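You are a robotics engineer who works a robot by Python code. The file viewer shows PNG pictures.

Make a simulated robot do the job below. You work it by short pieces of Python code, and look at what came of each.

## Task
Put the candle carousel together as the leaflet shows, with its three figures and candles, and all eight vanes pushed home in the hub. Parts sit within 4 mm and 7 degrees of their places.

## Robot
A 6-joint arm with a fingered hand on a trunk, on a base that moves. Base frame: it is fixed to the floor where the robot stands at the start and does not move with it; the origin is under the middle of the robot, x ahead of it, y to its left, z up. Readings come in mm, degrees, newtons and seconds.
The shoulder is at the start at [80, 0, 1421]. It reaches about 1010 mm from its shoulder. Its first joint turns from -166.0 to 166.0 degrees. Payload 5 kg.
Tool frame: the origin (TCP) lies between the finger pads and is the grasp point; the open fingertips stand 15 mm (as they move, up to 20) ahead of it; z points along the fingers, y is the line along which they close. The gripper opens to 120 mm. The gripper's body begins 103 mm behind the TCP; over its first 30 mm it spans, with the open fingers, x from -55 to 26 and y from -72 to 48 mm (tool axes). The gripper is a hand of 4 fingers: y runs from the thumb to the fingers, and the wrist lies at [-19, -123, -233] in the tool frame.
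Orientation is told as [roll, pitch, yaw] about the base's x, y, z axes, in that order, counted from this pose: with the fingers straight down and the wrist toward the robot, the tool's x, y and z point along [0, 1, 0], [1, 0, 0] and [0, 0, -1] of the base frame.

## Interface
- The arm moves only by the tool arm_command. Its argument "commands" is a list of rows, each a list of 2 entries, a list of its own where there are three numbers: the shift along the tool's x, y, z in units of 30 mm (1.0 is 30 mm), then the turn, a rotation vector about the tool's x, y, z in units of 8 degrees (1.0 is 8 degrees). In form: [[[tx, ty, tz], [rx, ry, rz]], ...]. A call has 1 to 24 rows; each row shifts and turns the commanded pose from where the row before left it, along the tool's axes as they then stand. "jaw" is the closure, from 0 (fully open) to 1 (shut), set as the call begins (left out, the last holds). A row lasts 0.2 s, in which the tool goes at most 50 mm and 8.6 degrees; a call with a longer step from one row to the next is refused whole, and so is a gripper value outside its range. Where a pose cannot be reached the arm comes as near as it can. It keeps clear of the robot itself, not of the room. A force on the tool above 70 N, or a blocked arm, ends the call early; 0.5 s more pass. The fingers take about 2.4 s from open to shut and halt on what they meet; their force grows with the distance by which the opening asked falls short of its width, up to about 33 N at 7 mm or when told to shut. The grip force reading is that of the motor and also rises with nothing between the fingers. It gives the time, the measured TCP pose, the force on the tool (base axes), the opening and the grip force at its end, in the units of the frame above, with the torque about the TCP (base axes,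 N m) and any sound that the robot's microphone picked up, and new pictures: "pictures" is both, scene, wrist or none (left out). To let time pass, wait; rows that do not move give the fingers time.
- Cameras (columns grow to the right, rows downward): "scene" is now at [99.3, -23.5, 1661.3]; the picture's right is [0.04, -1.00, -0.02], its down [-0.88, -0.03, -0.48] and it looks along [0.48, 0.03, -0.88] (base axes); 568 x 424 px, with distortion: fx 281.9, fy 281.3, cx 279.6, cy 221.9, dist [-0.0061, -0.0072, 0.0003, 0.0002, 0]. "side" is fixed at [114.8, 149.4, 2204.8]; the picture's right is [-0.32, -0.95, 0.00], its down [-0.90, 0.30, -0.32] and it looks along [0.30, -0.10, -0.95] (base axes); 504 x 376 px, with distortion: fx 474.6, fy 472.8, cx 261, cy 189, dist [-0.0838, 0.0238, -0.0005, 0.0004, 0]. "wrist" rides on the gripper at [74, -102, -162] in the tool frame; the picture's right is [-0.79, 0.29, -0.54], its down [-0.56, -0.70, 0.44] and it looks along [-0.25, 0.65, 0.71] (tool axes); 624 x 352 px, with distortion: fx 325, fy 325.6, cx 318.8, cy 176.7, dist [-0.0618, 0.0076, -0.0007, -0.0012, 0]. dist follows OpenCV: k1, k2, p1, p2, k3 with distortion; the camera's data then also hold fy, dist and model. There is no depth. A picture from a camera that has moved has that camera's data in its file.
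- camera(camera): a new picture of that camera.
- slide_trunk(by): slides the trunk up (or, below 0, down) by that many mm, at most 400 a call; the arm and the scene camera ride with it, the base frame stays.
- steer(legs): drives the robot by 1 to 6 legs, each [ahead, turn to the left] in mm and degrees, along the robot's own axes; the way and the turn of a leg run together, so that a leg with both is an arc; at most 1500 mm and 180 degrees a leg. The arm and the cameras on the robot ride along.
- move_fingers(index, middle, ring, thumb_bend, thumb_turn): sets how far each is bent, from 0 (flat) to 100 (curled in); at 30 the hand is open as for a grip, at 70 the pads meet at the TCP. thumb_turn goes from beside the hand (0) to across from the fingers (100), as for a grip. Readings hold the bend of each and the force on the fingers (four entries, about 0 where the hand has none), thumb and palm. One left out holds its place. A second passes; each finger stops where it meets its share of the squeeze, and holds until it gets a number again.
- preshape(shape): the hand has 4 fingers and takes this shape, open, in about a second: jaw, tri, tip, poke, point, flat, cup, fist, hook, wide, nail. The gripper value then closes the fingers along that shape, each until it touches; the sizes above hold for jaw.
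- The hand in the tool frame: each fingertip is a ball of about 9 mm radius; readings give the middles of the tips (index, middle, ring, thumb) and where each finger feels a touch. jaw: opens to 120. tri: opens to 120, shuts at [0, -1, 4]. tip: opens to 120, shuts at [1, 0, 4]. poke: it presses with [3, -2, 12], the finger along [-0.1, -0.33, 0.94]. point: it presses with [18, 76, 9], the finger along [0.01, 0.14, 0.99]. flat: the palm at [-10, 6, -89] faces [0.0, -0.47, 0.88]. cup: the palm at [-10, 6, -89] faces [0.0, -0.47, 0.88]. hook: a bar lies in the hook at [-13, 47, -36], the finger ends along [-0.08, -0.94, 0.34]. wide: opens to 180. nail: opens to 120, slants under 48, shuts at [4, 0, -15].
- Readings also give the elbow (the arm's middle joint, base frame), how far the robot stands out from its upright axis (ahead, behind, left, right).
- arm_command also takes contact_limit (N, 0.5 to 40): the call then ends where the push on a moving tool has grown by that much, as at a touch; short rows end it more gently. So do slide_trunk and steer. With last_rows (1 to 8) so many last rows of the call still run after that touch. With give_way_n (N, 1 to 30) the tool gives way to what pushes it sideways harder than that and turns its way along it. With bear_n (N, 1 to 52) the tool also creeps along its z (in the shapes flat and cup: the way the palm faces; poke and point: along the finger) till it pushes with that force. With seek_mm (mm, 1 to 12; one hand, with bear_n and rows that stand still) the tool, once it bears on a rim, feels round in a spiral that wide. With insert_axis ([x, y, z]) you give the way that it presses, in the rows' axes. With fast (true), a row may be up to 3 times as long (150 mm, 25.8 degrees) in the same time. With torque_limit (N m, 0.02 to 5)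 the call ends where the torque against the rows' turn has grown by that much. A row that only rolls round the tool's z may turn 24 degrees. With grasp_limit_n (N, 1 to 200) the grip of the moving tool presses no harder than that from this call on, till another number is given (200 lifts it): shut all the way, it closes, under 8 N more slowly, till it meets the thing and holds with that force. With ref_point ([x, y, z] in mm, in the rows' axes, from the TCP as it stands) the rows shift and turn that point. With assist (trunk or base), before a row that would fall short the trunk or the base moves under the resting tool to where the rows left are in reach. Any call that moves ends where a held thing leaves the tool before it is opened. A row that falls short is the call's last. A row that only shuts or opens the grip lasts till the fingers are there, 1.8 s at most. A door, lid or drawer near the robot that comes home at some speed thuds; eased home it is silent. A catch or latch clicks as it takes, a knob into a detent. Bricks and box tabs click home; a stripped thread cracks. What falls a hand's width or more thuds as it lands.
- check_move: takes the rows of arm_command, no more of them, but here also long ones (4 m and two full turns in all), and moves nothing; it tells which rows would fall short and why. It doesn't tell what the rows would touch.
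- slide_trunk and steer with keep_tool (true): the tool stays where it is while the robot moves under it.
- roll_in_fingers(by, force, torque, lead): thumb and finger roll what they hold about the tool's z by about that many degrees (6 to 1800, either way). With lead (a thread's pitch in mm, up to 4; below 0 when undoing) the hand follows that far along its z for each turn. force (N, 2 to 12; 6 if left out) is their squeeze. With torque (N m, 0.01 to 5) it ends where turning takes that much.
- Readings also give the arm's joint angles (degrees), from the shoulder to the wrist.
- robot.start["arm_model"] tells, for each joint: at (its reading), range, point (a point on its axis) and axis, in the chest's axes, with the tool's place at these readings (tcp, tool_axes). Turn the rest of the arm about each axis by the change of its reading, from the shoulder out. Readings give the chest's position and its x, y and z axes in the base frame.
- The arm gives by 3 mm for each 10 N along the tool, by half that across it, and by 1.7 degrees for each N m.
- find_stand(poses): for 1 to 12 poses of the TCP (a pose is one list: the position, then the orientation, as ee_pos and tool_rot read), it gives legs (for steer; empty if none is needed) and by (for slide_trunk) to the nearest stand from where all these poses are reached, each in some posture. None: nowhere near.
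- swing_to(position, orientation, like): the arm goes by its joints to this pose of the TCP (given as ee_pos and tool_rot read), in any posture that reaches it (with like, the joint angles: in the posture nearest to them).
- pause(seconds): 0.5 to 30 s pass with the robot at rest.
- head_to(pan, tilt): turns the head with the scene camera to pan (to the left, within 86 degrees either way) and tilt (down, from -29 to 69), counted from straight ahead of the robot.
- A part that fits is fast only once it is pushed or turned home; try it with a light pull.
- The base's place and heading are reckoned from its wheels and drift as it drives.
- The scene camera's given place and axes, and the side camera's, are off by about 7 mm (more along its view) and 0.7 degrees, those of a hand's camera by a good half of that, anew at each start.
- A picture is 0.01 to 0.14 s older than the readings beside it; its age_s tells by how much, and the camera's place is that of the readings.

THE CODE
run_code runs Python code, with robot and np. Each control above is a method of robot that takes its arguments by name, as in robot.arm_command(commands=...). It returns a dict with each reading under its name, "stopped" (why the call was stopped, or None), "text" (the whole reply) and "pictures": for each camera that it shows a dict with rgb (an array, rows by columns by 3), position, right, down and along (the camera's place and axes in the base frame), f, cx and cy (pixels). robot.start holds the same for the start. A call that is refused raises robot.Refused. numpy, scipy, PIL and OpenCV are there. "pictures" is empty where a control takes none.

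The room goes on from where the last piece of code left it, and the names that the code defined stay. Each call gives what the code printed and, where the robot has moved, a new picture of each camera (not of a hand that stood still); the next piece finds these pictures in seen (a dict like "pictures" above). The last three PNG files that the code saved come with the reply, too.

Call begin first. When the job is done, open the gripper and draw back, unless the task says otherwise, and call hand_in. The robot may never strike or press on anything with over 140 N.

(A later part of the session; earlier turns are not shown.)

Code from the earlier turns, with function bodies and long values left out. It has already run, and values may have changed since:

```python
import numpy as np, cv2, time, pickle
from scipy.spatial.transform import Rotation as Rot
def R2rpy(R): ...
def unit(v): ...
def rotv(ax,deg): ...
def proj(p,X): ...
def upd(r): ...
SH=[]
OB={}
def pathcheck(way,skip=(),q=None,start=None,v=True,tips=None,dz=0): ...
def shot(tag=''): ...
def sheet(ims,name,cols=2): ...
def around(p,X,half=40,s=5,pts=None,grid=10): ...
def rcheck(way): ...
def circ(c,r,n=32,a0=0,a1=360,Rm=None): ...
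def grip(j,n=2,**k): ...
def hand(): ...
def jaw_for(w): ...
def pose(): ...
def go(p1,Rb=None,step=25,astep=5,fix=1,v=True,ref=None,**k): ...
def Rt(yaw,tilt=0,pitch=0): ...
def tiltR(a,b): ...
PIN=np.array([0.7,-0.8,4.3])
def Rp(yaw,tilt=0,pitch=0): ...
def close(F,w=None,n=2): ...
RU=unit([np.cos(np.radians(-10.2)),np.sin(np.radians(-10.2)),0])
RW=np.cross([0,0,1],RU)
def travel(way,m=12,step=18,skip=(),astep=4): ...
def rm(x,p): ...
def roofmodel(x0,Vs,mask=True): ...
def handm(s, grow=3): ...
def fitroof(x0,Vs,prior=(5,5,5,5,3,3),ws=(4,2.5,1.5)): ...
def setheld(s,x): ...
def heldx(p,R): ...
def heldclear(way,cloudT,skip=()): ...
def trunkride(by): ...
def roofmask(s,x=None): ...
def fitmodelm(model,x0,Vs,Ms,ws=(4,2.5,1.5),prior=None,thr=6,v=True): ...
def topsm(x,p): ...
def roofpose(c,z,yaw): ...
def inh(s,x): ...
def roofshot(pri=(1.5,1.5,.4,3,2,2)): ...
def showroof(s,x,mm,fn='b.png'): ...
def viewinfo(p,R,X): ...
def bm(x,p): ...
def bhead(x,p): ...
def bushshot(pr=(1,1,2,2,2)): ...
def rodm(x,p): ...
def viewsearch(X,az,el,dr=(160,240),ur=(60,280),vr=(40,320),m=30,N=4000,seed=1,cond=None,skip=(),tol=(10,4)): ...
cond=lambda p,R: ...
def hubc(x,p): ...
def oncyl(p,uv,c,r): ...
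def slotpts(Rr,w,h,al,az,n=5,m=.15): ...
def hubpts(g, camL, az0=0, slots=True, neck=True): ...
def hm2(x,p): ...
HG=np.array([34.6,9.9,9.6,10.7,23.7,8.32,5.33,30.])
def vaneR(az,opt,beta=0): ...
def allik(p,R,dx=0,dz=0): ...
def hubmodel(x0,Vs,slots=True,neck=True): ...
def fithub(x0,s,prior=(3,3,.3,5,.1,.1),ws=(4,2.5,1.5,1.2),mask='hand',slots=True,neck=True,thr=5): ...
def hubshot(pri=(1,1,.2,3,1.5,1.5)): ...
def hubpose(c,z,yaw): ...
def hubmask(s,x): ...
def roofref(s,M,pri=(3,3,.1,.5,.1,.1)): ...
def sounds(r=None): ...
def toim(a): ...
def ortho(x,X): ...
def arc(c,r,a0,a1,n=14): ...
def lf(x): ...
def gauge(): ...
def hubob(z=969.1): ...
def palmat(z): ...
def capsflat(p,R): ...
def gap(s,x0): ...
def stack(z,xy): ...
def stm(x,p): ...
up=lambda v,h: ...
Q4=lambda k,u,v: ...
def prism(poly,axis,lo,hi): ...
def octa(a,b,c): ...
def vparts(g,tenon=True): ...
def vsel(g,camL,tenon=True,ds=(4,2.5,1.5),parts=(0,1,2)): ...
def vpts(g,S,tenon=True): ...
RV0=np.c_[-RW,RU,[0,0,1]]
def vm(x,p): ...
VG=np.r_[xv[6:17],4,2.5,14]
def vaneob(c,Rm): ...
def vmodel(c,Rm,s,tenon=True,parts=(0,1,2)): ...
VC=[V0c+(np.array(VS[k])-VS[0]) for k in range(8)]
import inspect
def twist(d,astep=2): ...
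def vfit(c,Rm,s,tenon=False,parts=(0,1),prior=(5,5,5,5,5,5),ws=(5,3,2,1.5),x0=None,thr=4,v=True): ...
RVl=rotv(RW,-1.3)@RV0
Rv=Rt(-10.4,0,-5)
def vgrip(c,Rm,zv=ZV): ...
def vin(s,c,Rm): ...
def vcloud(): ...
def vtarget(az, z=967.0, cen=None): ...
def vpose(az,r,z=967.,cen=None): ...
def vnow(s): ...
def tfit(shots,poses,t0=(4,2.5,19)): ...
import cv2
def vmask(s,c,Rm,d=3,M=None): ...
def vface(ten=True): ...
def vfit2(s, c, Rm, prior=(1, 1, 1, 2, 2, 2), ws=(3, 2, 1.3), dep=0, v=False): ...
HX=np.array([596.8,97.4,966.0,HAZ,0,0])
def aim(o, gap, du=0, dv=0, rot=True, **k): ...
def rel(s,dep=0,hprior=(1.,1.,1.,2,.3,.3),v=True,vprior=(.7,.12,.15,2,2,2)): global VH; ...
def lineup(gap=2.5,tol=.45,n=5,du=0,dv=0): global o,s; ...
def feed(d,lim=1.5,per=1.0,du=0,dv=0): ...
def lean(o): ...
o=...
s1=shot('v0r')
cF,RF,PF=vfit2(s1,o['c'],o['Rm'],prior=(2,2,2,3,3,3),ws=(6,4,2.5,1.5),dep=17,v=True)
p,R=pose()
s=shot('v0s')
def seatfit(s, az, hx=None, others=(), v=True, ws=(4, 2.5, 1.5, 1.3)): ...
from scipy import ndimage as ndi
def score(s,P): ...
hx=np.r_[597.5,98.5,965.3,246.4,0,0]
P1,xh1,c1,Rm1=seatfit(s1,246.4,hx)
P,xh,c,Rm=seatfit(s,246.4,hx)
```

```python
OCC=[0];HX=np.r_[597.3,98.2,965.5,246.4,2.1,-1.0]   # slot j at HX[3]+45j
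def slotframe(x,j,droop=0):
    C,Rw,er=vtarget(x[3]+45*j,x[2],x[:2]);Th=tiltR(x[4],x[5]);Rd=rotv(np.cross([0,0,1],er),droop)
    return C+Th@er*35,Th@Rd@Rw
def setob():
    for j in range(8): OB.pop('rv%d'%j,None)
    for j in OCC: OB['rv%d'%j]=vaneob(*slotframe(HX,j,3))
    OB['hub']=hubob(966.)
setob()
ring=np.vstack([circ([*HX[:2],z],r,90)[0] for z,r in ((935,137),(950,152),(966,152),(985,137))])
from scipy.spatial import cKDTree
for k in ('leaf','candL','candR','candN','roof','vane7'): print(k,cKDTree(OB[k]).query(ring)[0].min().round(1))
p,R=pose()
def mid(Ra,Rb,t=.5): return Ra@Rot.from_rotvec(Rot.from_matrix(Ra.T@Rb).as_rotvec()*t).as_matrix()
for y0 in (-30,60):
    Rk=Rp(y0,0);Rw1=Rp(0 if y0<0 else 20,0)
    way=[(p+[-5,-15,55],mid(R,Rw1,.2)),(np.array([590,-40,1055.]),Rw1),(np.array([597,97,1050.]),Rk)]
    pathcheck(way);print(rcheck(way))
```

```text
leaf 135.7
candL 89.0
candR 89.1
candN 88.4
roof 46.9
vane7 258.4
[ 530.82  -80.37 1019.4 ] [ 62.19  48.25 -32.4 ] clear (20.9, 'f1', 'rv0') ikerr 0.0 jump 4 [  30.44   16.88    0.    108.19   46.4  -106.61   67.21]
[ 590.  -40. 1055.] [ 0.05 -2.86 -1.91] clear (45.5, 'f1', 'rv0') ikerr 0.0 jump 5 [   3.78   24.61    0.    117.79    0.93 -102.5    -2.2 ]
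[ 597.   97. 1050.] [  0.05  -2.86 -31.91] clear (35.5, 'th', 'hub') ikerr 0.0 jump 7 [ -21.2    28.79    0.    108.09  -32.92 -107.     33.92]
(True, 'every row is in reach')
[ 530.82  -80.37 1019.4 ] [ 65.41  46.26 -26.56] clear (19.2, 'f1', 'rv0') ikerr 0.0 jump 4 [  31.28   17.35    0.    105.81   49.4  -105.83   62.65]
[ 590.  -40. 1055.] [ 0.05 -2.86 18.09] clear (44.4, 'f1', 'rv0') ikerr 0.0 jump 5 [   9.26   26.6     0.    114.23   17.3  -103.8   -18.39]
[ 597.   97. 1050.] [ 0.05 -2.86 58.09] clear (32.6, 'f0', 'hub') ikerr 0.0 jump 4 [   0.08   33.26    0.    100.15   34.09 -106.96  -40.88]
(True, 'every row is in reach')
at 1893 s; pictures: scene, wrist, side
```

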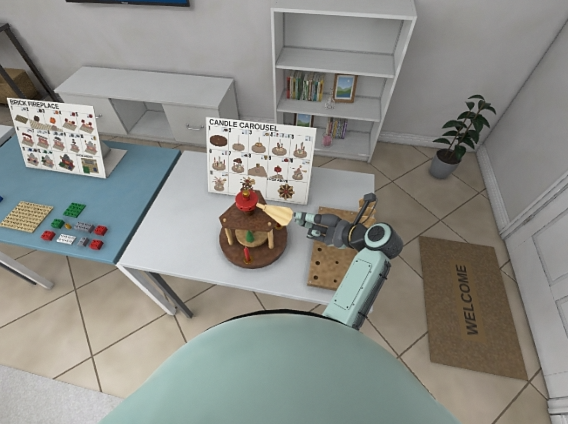

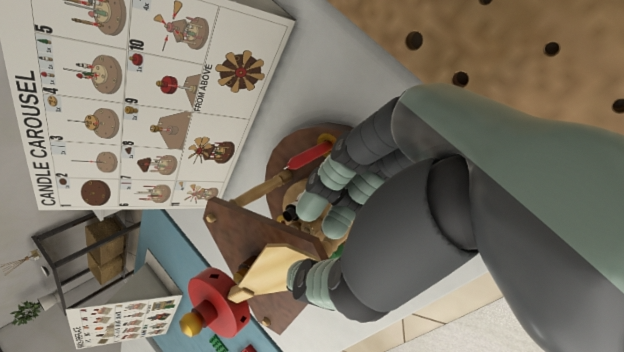

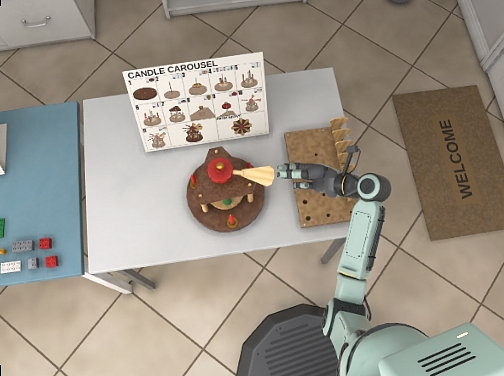

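```python
def toknob(y0):
    p,R=pose();Rk=Rp(y0,0);Rw1=Rp(20 if y0>20 else 0,0);er=unit(np.r_[p[:2]-HX[:2],0])
    travel([(p+er*15+[0,0,8],R),(p+er*18+[0,0,62],mid(R,Rw1,.2)),(np.array([590,-40,1058.]),Rw1)],step=16,astep=4)
    upd(robot.preshape(shape='tip'));grip(jaw_for(36),n=3)
    travel([(np.array([597,97,1050.]),Rk)],step=16,astep=4);return Rk
def rotorfit(s,x0,prior=(2,2,.5,5,1.5,1.5),ws=(6,4,2.5,1.5,1.2),v=True,droop=3.):
    x0=np.array(x0,float);MV=np.zeros((352,624),np.uint8)
    for j in OCC: MV|=vmask(s,*slotframe(x0,j,droop),4)
    H=handm(s)>0;mh=hubmodel(x0,[s],True,True)
    hm=np.zeros((352,624),np.uint8);Xh=np.vstack([circ(x0[:3]+[0,0,dz],r,16)[0] for dz,r in((-10,36),(10,36),(40,10))]);cv2.fillConvexPoly(hm,cv2.convexHull(np.round(proj(s,Xh)).astype(np.int32)),1)
    s2=dict(s);L=[]
    for j in OCC:
        c,Rm=slotframe(x0,j,droop);cam=Rm.T@(s['position']-c);S=vsel(VG,cam,True,ds=(5,3,3),parts=(0,));X,T=vpts(VG,S)
        uv=proj(s,X@Rm.T+c);k=(uv[:,0]>4)&(uv[:,0]<619)&(uv[:,1]>4)&(uv[:,1]<347);L.append((X[k],T[k]))
    def m(x,p):
        if p is s: return mh(x[:6],p)
        XX=[];TT=[]
        for j,(X,T) in zip(OCC,L):
            c,Rm=slotframe(x,j,x[6]);XX.append(X@Rm.T+c+Rm[:,2]*.5);TT.append(T@Rm.T)
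        return np.vstack(XX),np.vstack(TT)
    Vs=[s];Ms=[(H&(MV==0)).astype(np.uint8)]
    if sum(len(a[0]) for a in L)>8: Vs.append(s2);Ms.append((H&(hm==0)).astype(np.uint8))
    x=fitmodelm(m,np.r_[x0[:6],droop],Vs,Ms,ws=ws,prior=tuple(prior)+(1,),thr=5,v=v)
    return x[:6],np.vstack([m(x,p)[0] for p in Vs])
Rk=toknob(58)
s=shot('k');x,P=rotorfit(s,HX)
sheet([around(s,slotframe(x,0)[0],25,14),around(s,x[:3],110,3,pts=P)],'b.png',2)
```

```text
[530.54 -79.41 972.4 ] [ 84.09  63.29 -26.84] clear (22.2, 'f1', 'rv0') ikerr 0.0 jump 1 [ 33.37  10.38   0.   101.58  54.23 -97.08  78.19]
[ 529.49  -82.22 1026.4 ] [ 65.41  46.26 -26.56] clear (30.8, 'f1', 'rv0') ikerr 0.0 jump 4 [  31.54   17.77    0.    106.48   49.76 -106.71   63.37]
[ 590.  -40. 1058.] [ 0.05 -2.86 18.09] clear (50.3, 'f1', 'rv0') ikerr 0.0 jump 5 [   9.25   26.9     0.    114.37   17.33 -104.21  -18.26]
t 1905.1 pos [590.2, -39.0, 1058.3] rot [-0.2, -2.8, 18.2] F [-0.1, -0.1, 0.4] M [-0.03, 0.0, 0.01] w 26.6 gf 0.0 stop: None
  w 37.4 gf 0.0 ff [0.0, 0.0, 0.1, 0.1, 0.1, 0.0] tips [[0.7, 25.3, 4.7], [-12.0, -3.6, -55.9], [-33.9, -8.7, -66.3], [-1.5, -27.8, 2.4]] 
[ 597.   97. 1050.] [ 0.05 -2.86 56.09] clear (35.0, 'f0', 'hub') ikerr 0.0 jump 4 [   2.     32.16    0.    103.82   35.2  -108.25  -39.09]
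t 1913.1 pos [596.3, 97.8, 1049.4] rot [-0.2, -2.6, 56.2] F [0.4, 0.2, 0.3] M [0.01, -0.03, 0.0] w 37.4 gf 0.1 stop: None
fit [595.68  98.21 968.17 238.52   0.05   4.61   3.  ] med [(0.29, 77)]
at 1913 s; pictures: scene, wrist, side, b.png
```

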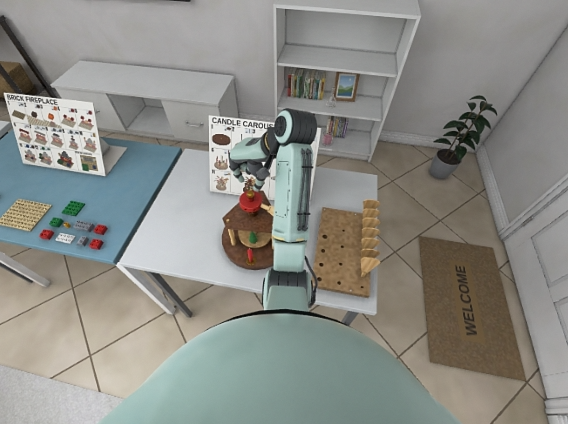

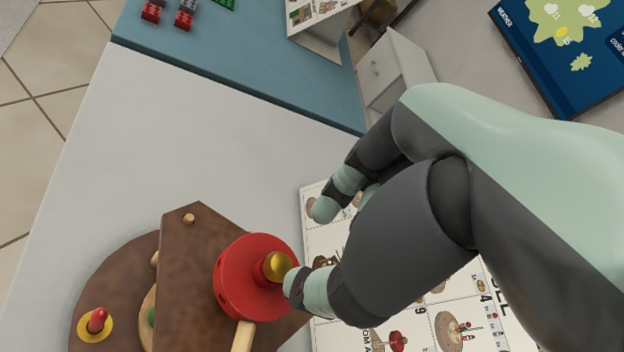

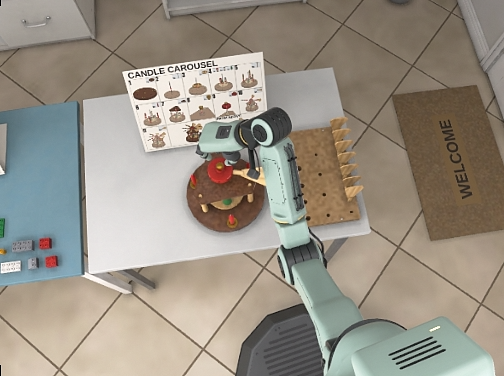

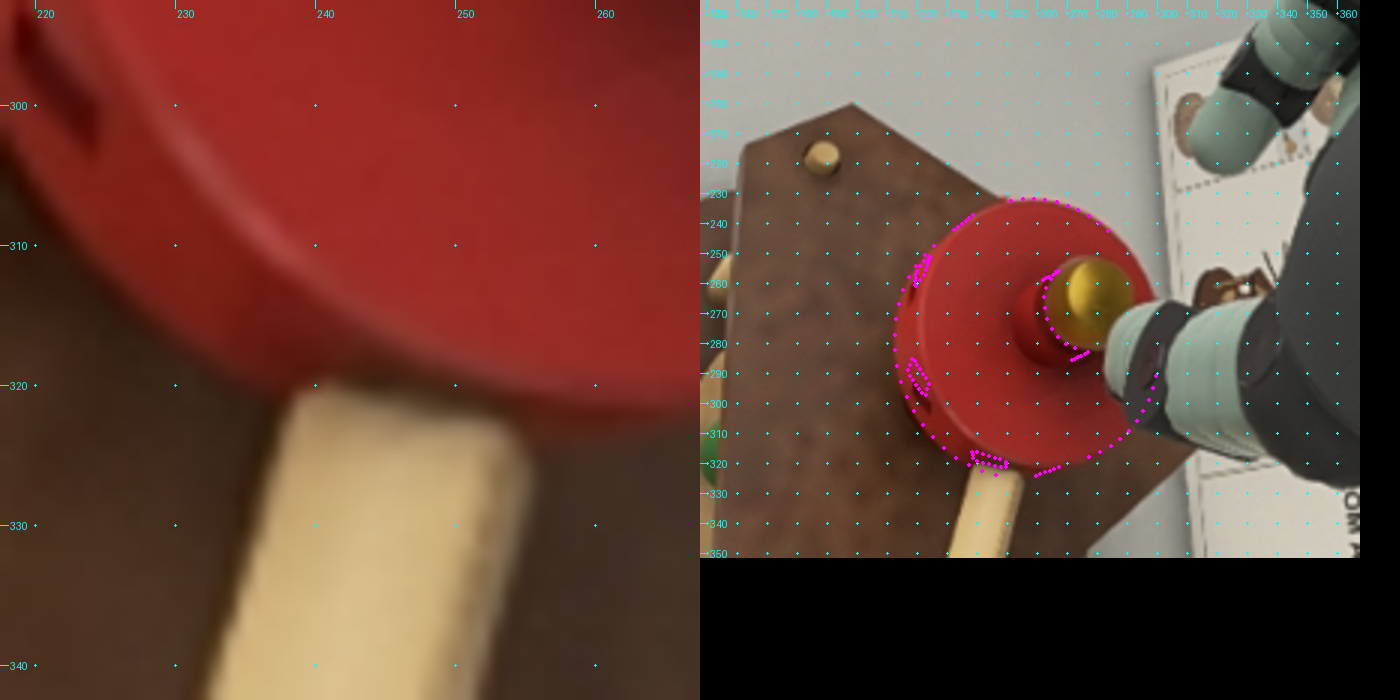

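```python
def rotorfit(s,x0,span=8,v=True,droop=3.,tp=.6,zp=2.):
    x0=np.array(x0,float);H=handm(s)>0
    def masks(x,d):
        MV=np.zeros((352,624),np.uint8)
        for j in OCC: MV|=vmask(s,*slotframe(x,j,droop),d)
        return (H&(MV==0)).astype(np.uint8)
    m0=hubmodel(x0,[s],False,True)
    x=fitmodelm(m0,x0,[s],[masks(x0,7)],ws=(6,4,2.5,1.5),prior=(2,2,zp,.01,.15,.15),thr=5,v=False)
    hm=np.zeros((352,624),np.uint8);Xh=np.vstack([circ(x[:3]+[0,0,dz],r,16)[0] for dz,r in((10,36),(40,10))]);cv2.fillConvexPoly(hm,cv2.convexHull(np.round(proj(s,Xh)).astype(np.int32)),1)
    L=[];J=[]
    for j in OCC:
        c,Rm=slotframe(x,j,droop);cam=Rm.T@(s['position']-c);S=vsel(VG,cam,True,ds=(5,2,3),parts=(0,1));X,T=vpts(VG,S);k=X[:,2]>2;X,T=X[k],T[k]
        uv=proj(s,X@Rm.T+c);k=(uv[:,0]>4)&(uv[:,0]<619)&(uv[:,1]>4)&(uv[:,1]<347);u=np.clip(uv.astype(int),0,[623,351]);k&=H[u[:,1],u[:,0]]&(hm[u[:,1],u[:,0]]==0)
        if k.sum(): L.append((X[k],T[k]));J.append(j)
    def mv(x,dr):
        XX=[np.zeros((0,3))];TT=[np.zeros((0,3))]
        for j,(X,T) in zip(J,L):
            c,Rm=slotframe(x,j,dr);XX.append(X@Rm.T+c+Rm[:,2]*.5);TT.append(T@Rm.T)
        return np.vstack(XX),np.vstack(TT)
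    ca=np.degrees(np.arctan2(*(s['position']-x[:3])[[1,0]]));fr=[k for k in range(8) if k not in OCC and abs((x[3]+45*k-ca+180)%360-180)<58]
    def msl(x):
        if not fr: return np.zeros((0,3))
        return np.vstack([slotpts(HG[0],HG[5],HG[6],HG[7],x[3]+45*k)[0] for k in fr])@tiltR(x[4],x[5]).T+x[:3]
    das=np.arange(-span,span+.1,.5);sc=[]
    for da in das:
        y=x.copy();y[3]+=da;sc.append(score(s,np.vstack([mv(y,droop)[0],msl(y)])))
    x[3]+=das[int(np.argmax(sc))]
    mh=hubmodel(x,[s],fr if fr else False,True);s2=dict(s)
    def m(x,p): return mh(x[:6],p) if p is s else mv(x,x[6])
    Vs=[s];Ms=[masks(x,3)]
    if sum(len(a[0]) for a in L)>8: Vs.append(s2);Ms.append(H.astype(np.uint8))
    x=fitmodelm(m,np.r_[x,droop],Vs,Ms,ws=(3,2,1.5,1.2),prior=(2,2,zp,3,tp,tp,.5),thr=5,v=v)
    return x[:6],np.vstack([m(x,p)[0] for p in Vs])
x,P=rotorfit(s,HX)
sheet([around(s,x[:3],60,6,pts=P),around(s,x[:3],60,6)],'b.png',2)
```

```text
fit [595.62  98.11 968.35 244.32  -0.63   3.79   3.09] med [(0.33, 72), (0.27, 15)]
at 1913 s; pictures: b.png
```

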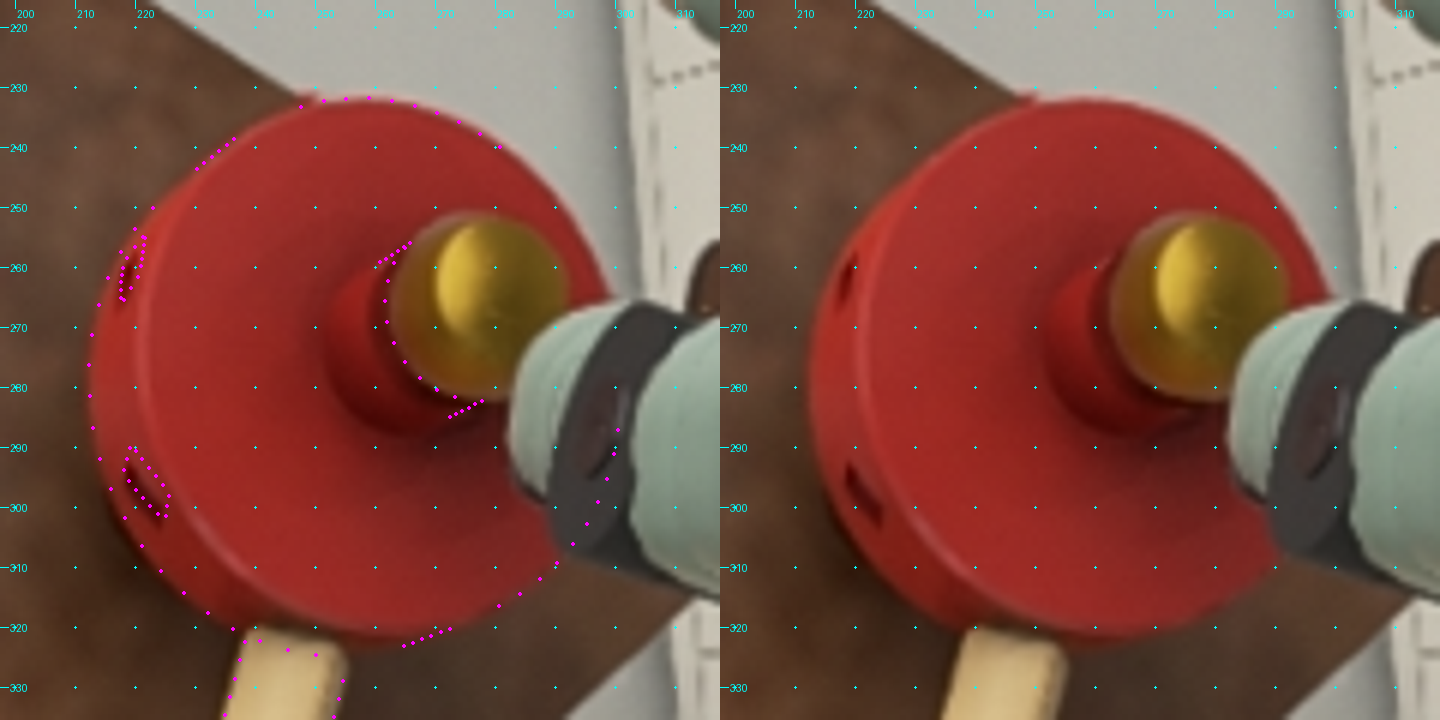

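```python
def imb(x):
    x=np.array(x,float);d=sum((np.array([np.cos(np.radians(x[3]+45*j)),np.sin(np.radians(x[3]+45*j))]) for j in OCC),np.zeros(2))
    d=2.2*d/np.linalg.norm(d) if np.linalg.norm(d)>.3 else d*0
    x[4:6]=[-d[1],d[0]];return x
print(imb(HX))
x,P=rotorfit(s,imb(HX),tp=.02)
sheet([around(s,x[:3],60,6,pts=P),around(s,x[:3],60,6)],'b.png',2)
```

```text
[597.3   98.2  965.5  246.4    2.02  -0.88]
fit [595.85  98.27 967.7  245.05   1.33   3.77   2.98] med [(0.28, 74), (0.4, 15)]
at 1913 s; pictures: b.png
```

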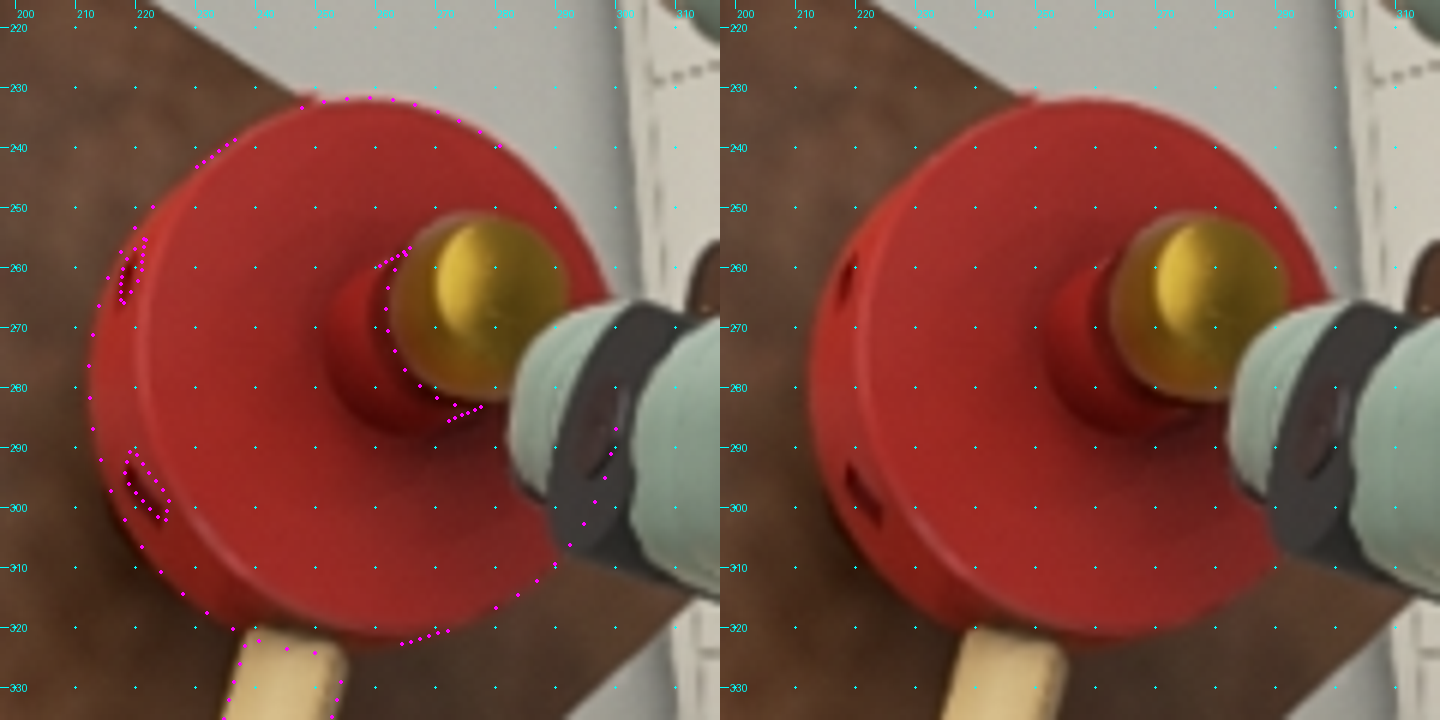

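```python
src=inspect.getsource(rotorfit).replace("hubmodel(x0,[s],False,True)","hubmodel(x0,[s],False,False)").replace("fr if fr else False,True)","fr if fr else False,False)").replace("(2,2,zp,.01,.15,.15)","(2,2,zp,.01,.02,.02)").replace("tp=.6","tp=.05")
exec(src)
x,P=rotorfit(s,imb(HX))
sheet([around(s,x[:3],60,6,pts=P),around(s,x[:3],60,6)],'b.png',2)
```

```text
fit [596.74  98.67 965.93 246.14   2.02  -0.88   3.1 ] med [(0.14, 69), (0.19, 15)]
at 1913 s; pictures: b.png
```

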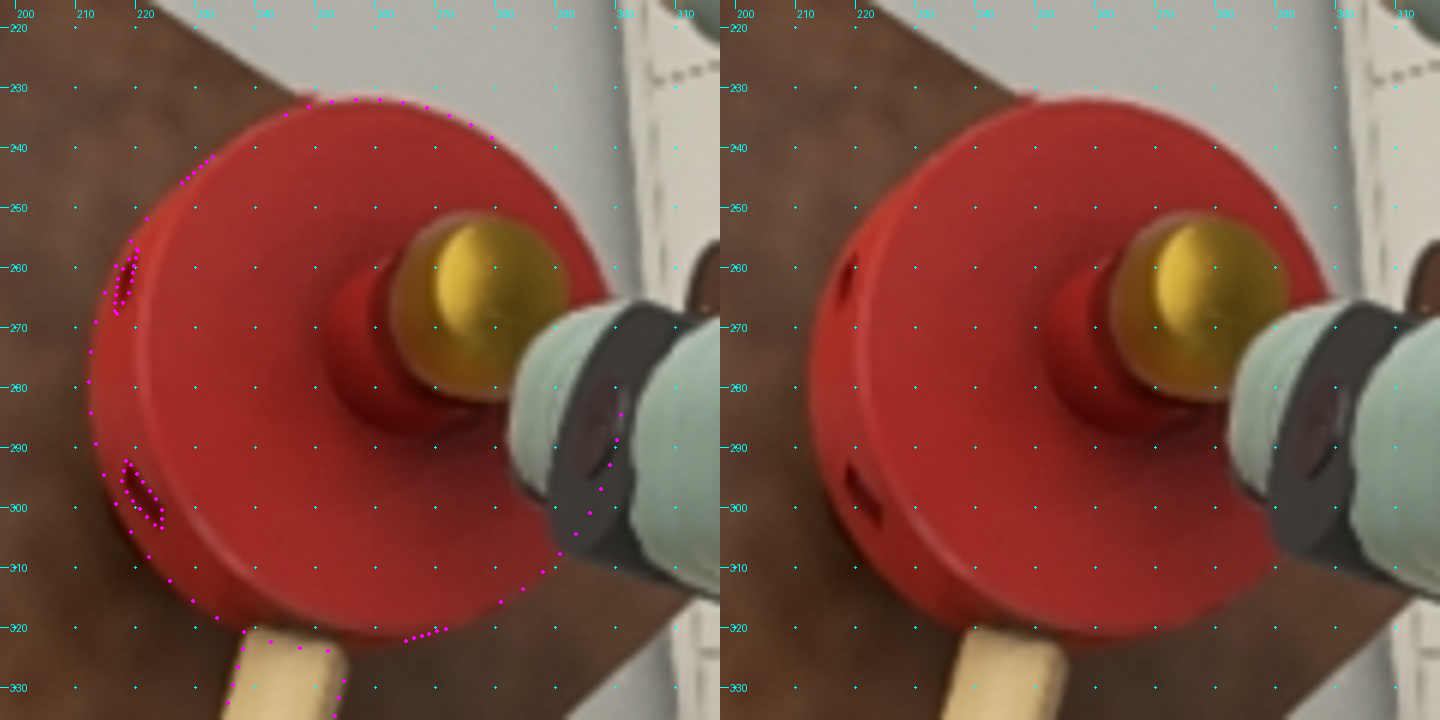

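```python
def knobturn(x,Rk,j,target=250.5,F=4):
    # turn the hub till slot j faces azimuth target
    global HX
    K=x[:3]+tiltR(x[4],x[5])@np.array([0,0,31.]);K[2]=997.5
    go(K+[0,0,18]-Rk@PIN,Rk,step=8,fix=0,v=False);go(K-Rk@PIN,Rk,step=5,contact_limit=3)
    close(F,w=26)
    s=shot('k');x,P=rotorfit(s,imb(x),span=5);d=(target-x[3]-45*j+180)%360-180;print('turn',d)
    assert -35<R2rpy(pose()[1])[2]+d<64
    n=max(1,int(np.ceil(abs(d)/45)))
    for i in range(n):
        twist(d/n);y=x.copy();y[3]+=d/n;s=shot('k');x,P=rotorfit(s,imb(y),span=6);hand()
    e=(target-x[3]-45*j+180)%360-180
    if abs(e)>2: twist(e);x[3]+=e
    upd(robot.pause(seconds=.5))
    grip(jaw_for(36),n=3);p,R=pose();go(p+[0,0,52],step=8,fix=0)
    s=shot('k');x,P=rotorfit(s,imb(x),span=8)
    HX=imb(np.r_[597.2,98.2,965.5,x[3],0,0]);setob();return s,x,P
s,x,P=knobturn(x,Rk,2)
sheet([around(s,x[:3],110,4,pts=P)],'b.png',2)
```

```text
t 1918.9 pos [598.0, 97.8, 1000.7] rot [-0.2, -2.6, 56.2] F [0.2, 0.3, 0.5] M [0.0, 0.0, -0.01] w 37.4 gf 0.0 stop: None
  w 23.8 gf 0.1 ff [0.0, 0.0, 0.0, 0.0, 0.1, 0.0] tips [[0.8, 22.4, 4.5], [-11.7, -3.7, -55.0], [-33.0, -7.7, -65.1], [-0.4, -22.7, 4.7]] 
  w 13.6 gf 4.2 ff [5.2, 0.0, 0.1, 0.0, 5.4, 0.0] tips [[1.6, 17.7, 5.8], [-11.5, -3.9, -62.1], [-32.3, -8.6, -71.4], [-0.1, -20.4, 3.7]] [[2.6, 10.2, 4.9], None, None, [-0.2, -11.6, 3.5]]
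  w 13.2 gf 4.2 ff [5.3, 0.1, 0.0, 0.0, 5.3, 0.0] tips [[1.6, 17.7, 5.8], [-11.1, -3.2, -65.1], [-33.3, -6.6, -72.6], [-0.1, -20.4, 3.7]] [[2.3, 10.0, 4.1], None, None, [-0.4, -12.3, 3.8]]
fit [597.32  97.82 966.16 248.53   2.    -0.88   3.16] med [(0.11, 62), (0.33, 18)]
turn -88.03246259750088
t 1930.4 pos [597.0, 97.8, 1002.0] rot [0.0, -2.9, 12.2] F [0.0, -0.6, 0.3] M [-0.03, -0.01, -0.01] w 14.3 gf 3.6 stop: None
fit [584.7   99.06 989.79 197.86   0.93  -2.     3.07] med [(0.32, 38), (0.49, 7)]
  w 14.3 gf 3.6 ff [5.3, 0.0, 0.1, 0.1, 5.2, 0.0] tips [[1.6, 17.7, 5.8], [-11.1, -3.2, -65.1], [-32.2, -6.0, -73.1], [1.7, -20.2, 3.9]] [[2.0, 9.9, 5.1], None, None, [0.1, -12.4, 4.4]]
t 1936.8 pos [596.5, 97.6, 1002.8] rot [-0.1, -2.8, -31.5] F [0.1, 0.2, -0.3] M [0.0, -0.03, 0.0] w 15.2 gf 4.2 stop: None
fit [584.13 101.82 994.81 159.97  -0.96  -1.97   2.83] med [(0.27, 11), (0.34, 5)]
  w 15.2 gf 4.2 ff [5.3, 0.0, 0.1, 0.0, 5.1, 0.0] tips [[1.6, 17.7, 5.8], [-11.1, -3.2, -65.1], [-32.2, -6.0, -73.1], [-0.4, -20.3, 4.0]] [[1.9, 10.1, 5.2], None, None, [0.4, -12.2, 3.4]]
  w 36.1 gf 0.1 ff [0.1, 0.1, 0.0, 0.1, 0.1, 0.0] tips [[0.8, 27.1, 4.7], [-11.0, -4.2, -56.6], [-32.9, -8.7, -66.7], [-0.2, -29.0, 3.9]] 
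t 1942.8 pos [596.9, 97.4, 1055.0] rot [-0.1, -2.8, -31.5] F [0.2, 0.2, -0.2] M [0.0, -0.01, -0.01] w 36.1 gf 0.0 stop: None
fit [586.58 100.74 990.71 173.58  -0.75  -2.06   3.  ] med [(0.18, 20)]
at 1943 s; pictures: scene, wrist, side, b.png
```

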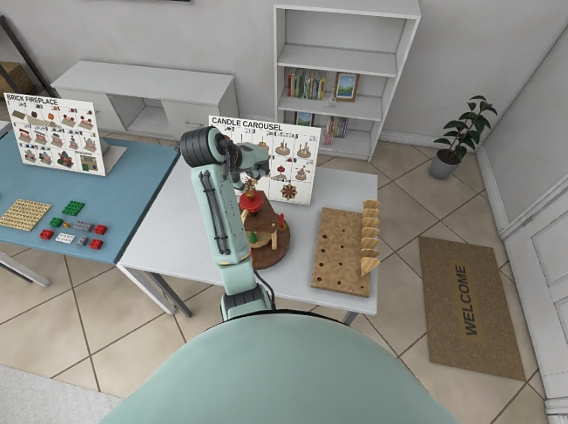

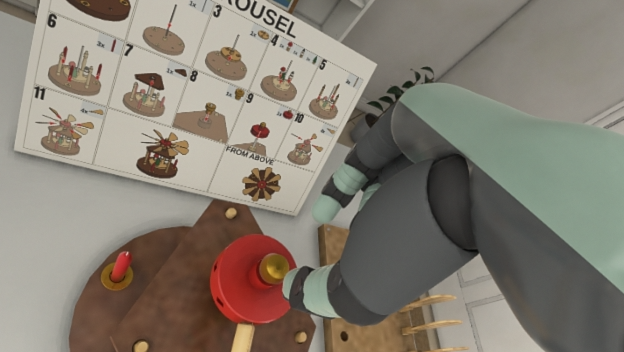

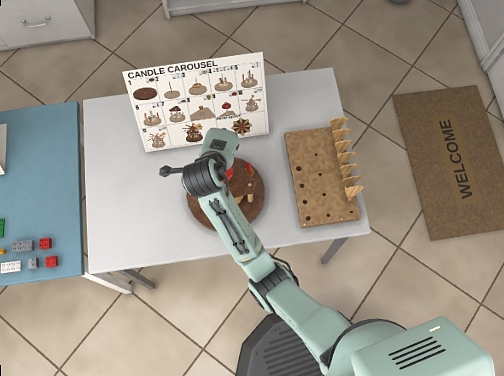

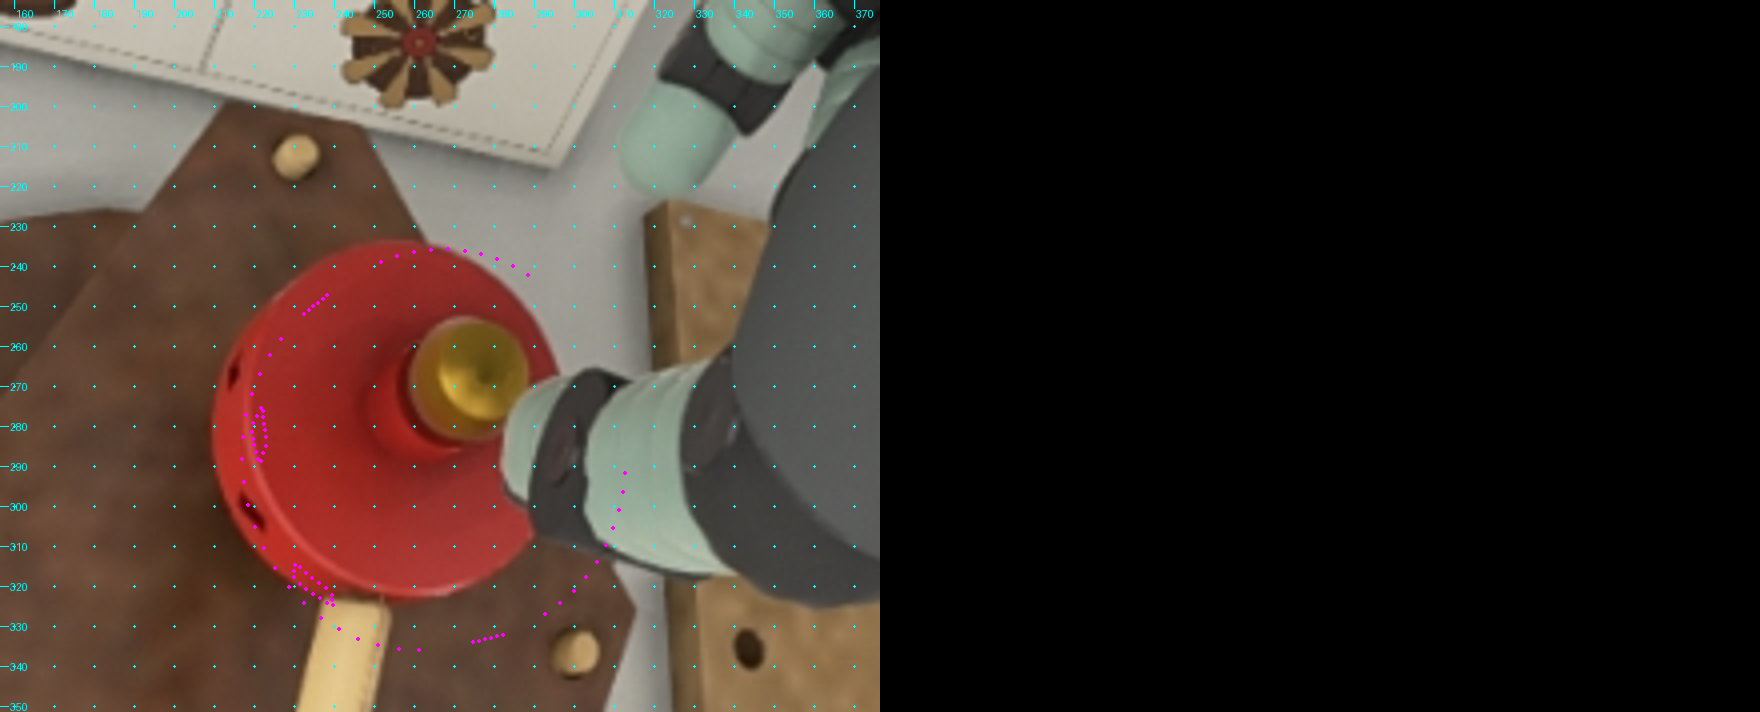

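```python
H0=np.array([597.0,98.2,965.7])
def rfit(s,az,span=6,v=True):
    x,P=rotorfit(s,imb(np.r_[H0,az,0,0]),span=span,zp=.03,v=v)
    assert np.linalg.norm(x[:3]-H0)<5,'rotor fit off';return x,P
ims=[]
for a,az in ((SH[-3],204.5),(SH[-2],160.5),(SH[-1],160.5)):
    x,P=rfit(a,az);ims.append(around(a,x[:3],65,5,pts=P))
HX=imb(np.r_[H0,x[3],0,0]);setob()
sheet(ims,'b.png',3)
```

```text
fit [597.48  97.63 965.71 204.22   0.9   -2.02   3.04] med [(0.12, 57), (0.47, 18)]
fit [597.13  97.3  965.71 162.41  -0.73  -2.06   2.93] med [(0.15, 60), (0.4, 18)]
fit [597.67  97.23 965.72 161.06  -0.74  -2.09   3.13] med [(0.19, 65), (0.24, 15)]
at 1943 s; pictures: b.png
```

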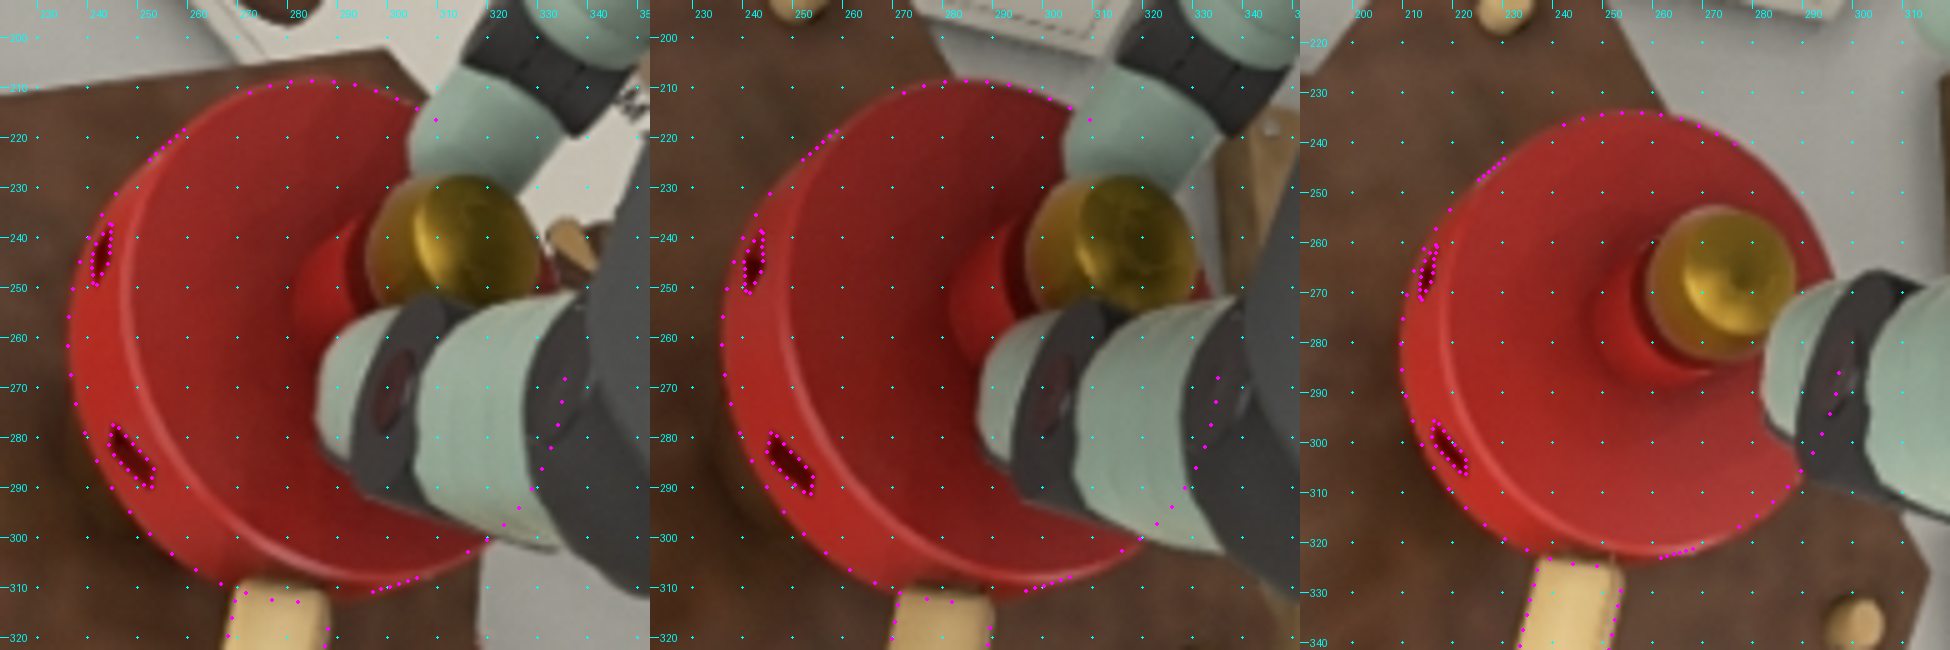

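```python
src=inspect.getsource(knobturn).replace("x,P=rotorfit(s,imb(x),span=5)","x,P=rfit(s,x[3],5)").replace("x,P=rotorfit(s,imb(y),span=6)","x,P=rfit(s,y[3],6)").replace("x,P=rotorfit(s,imb(x),span=8)","x,P=rfit(s,x[3],8)").replace("np.r_[597.2,98.2,965.5,x[3],0,0]","np.r_[H0,x[3],0,0]").replace("K[2]=997.5","K[2]=996.5")
exec(src)
def hoverpick(k):
    global c,Rm
    OB['vane%d'%k]=vaneob(VC[k],RVl)
    g=vgrip(VC[k],RVl)
    travel([(np.array([590,-40,1055.]),Rt(-10,0,-3)),(np.array([g[0]*.5+295,-170,1020.]),Rv),(g+[0,0,85],Rv)],step=18,astep=4)
    upd(robot.preshape(shape='tri'));grip(jaw_for(12.5),n=4,grasp_limit_n=12)
    s=shot('va');c,Rm,P=vfit(VC[k],RVl,s,prior=(2,2,.3,1.5,1.5,2));print('off',np.round(c-VC[k],1),'top',np.round(c+Rm[:,2]*113-VC[k]-RVl[:,2]*113,1))
    i1=around(s,c+[0,0,70],70,5,pts=P)
    g=vgrip(c,Rm);go(g+Rm[:,2]*32-RU*1.0,Rv,step=10,v=False)
    s=shot('vb');c,Rm,P=vfit(c,Rm,s,prior=(2,2,.3,1,1,2))
    print('blade top in tool',s['tR'].T@(c+Rm@[0,0,113]-s['tp']))
    sheet([i1,around(s,c+[0,0,80],70,5,pts=P)],'b.png',2)
hoverpick(1)
```

```text
[ 590.  -40. 1055.] [  0.  -3. -10.] clear (42.1, 'th', 'hub') ikerr 0.0 jump 6 [   3.9    23.9     0.    120.5    -3.66 -103.95    3.38]
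[ 517.78 -170.   1020.  ] [  0.   -5.  -10.4] clear (134.4, 'th', 'hub') ikerr 0.0 jump 4 [ 24.21  14.75   0.   126.44   9.85 -99.42  -9.01]
[ 445.57 -269.39  954.22] [  0.   -5.  -10.4] clear (63.7, 'th', 'vane1') ikerr 0.0 jump 4 [ 42.64   7.96   0.   121.9   21.55 -92.08 -24.53]
t 1956.9 pos [449.3, -270.0, 954.1] rot [0.2, -5.0, -10.3] F [0.0, -0.4, 0.1] M [0.01, 0.01, -0.01] w 36.1 gf 0.1 stop: None
  w 12.3 gf 0.1 ff [0.0, 0.1, 0.0, 0.0, 0.0, 0.0] tips [[10.4, 15.2, 5.2], [-11.3, 15.2, 4.8], [-33.0, -8.8, -65.0], [0.1, -16.5, 3.5]] 
fit [ 448.77 -269.69  761.75    0.98    1.87    8.23] med [(0.19, 67)]
off [ 1.3  0.  -2.3] top [ 5.  -2.  -2.2]
fit [ 447.78 -269.87  761.78   -0.26    1.71   -5.18] med [(0.1, 59)]
blade top in tool [ 0.95 -1.3  24.21]
at 1966 s; pictures: scene, wrist, side, b.png
```

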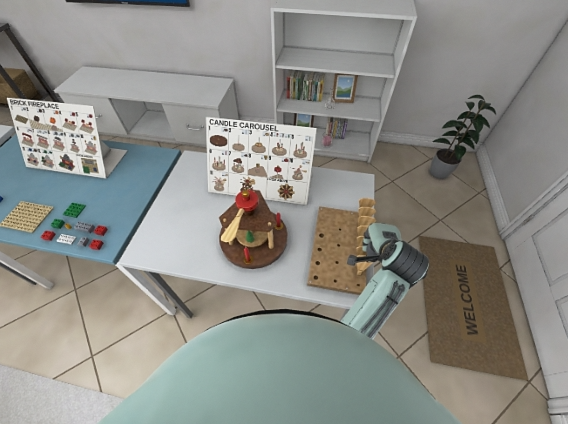

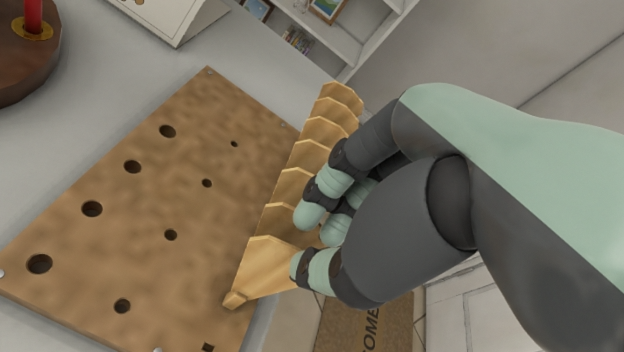

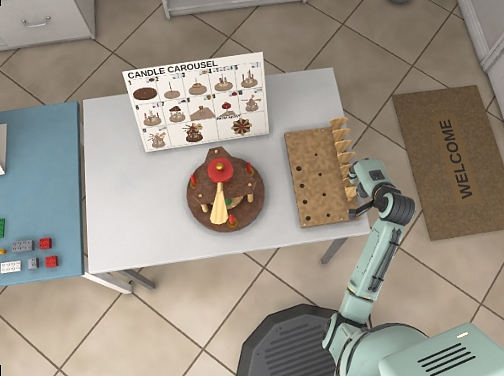

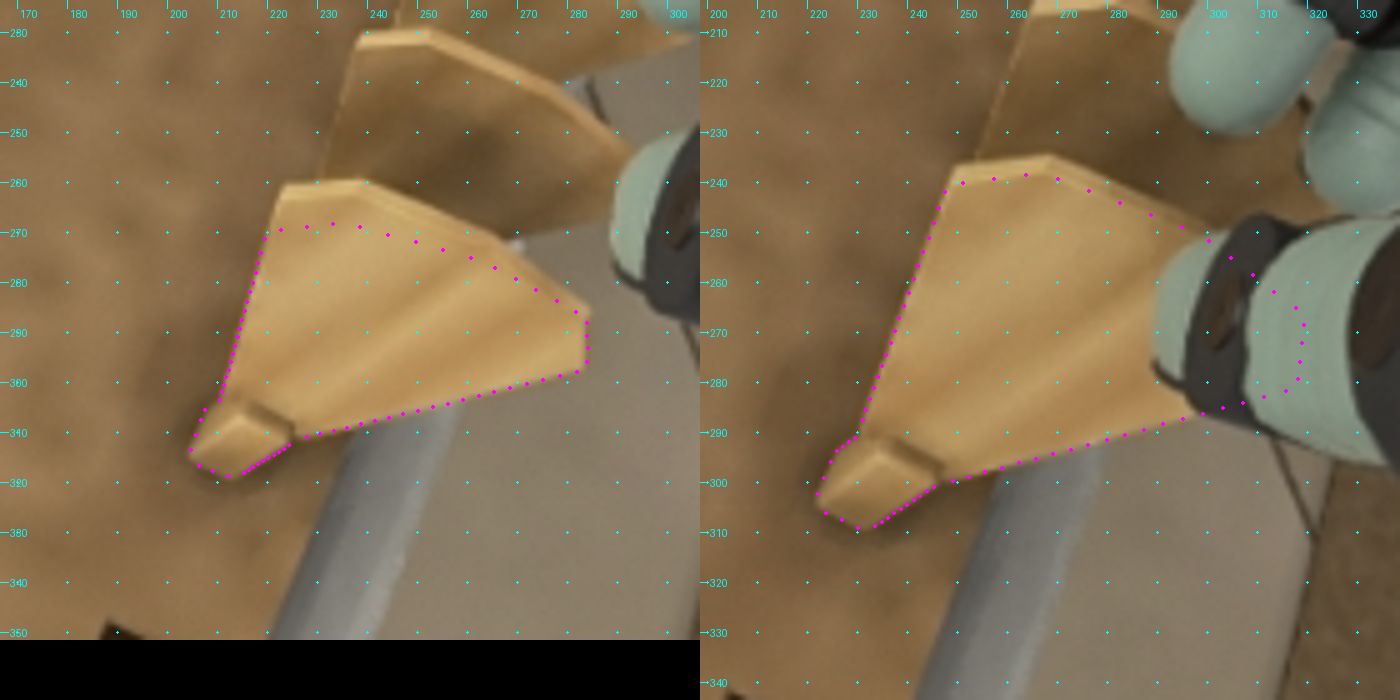

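```python
def rackfit(k,s,starts=None,v=True):
    best=[]
    if starts is None:
        starts=[]
        for a in (-3,-1.5,0,1.5,3):
            for b in (-1.2,0,1.2):
                Rm=rotv(RW,a)@rotv(RU,b)@RV0;starts.append((VC[k]-[0,0,8]+Rm[:,2]*8,Rm))
    for c0,R0_ in starts:
        c,Rm,P=vfit(c0,R0_,s,prior=(1.5,1.5,.1,1,1,.5),ws=(3,2,1.5),v=False)
        F=np.vstack([a[0] for a in vface()[1:4]])@Rm.T+c;Ft=F+Rm[:,1]*2*VG[7]
        best.append((score(s,np.vstack([P,F,Ft,Ft])),c,Rm,P))
    best.sort(key=lambda a:-a[0]);sc,c,Rm,P=best[0]
    if v: print('rack',k,'score %.1f'%sc,'off',np.round(c-VC[k],1),'top(RU,RW)',np.round(np.array([RU,RW])@(c+Rm[:,2]*113-VC[k]),1),'yaw %.1f'%np.degrees(np.arctan2(Rm[1,1],Rm[0,1])))
    return c,Rm,P
c_,R_,P_=rackfit(1,SH[-2]);s=SH[-1];c,Rm,P=rackfit(1,s)
print('blade top in tool',s['tR'].T@(c+Rm@[0,0,113]-s['tp']))
sheet([around(SH[-2],c+[0,0,70],70,5,pts=P_),around(s,c+[0,0,80],70,5,pts=P)],'b.png',2)
```

```text
rack 1 score 24.8 off [ 0.5  0.4 -0. ] top(RU,RW) [6.5 0.4] yaw -10.1
rack 1 score 26.4 off [-0.3  0.4 -0. ] top(RU,RW) [5.6 0. ] yaw -10.2
blade top in tool [ 1.57 -0.42 22.14]
at 1966 s; pictures: b.png
```

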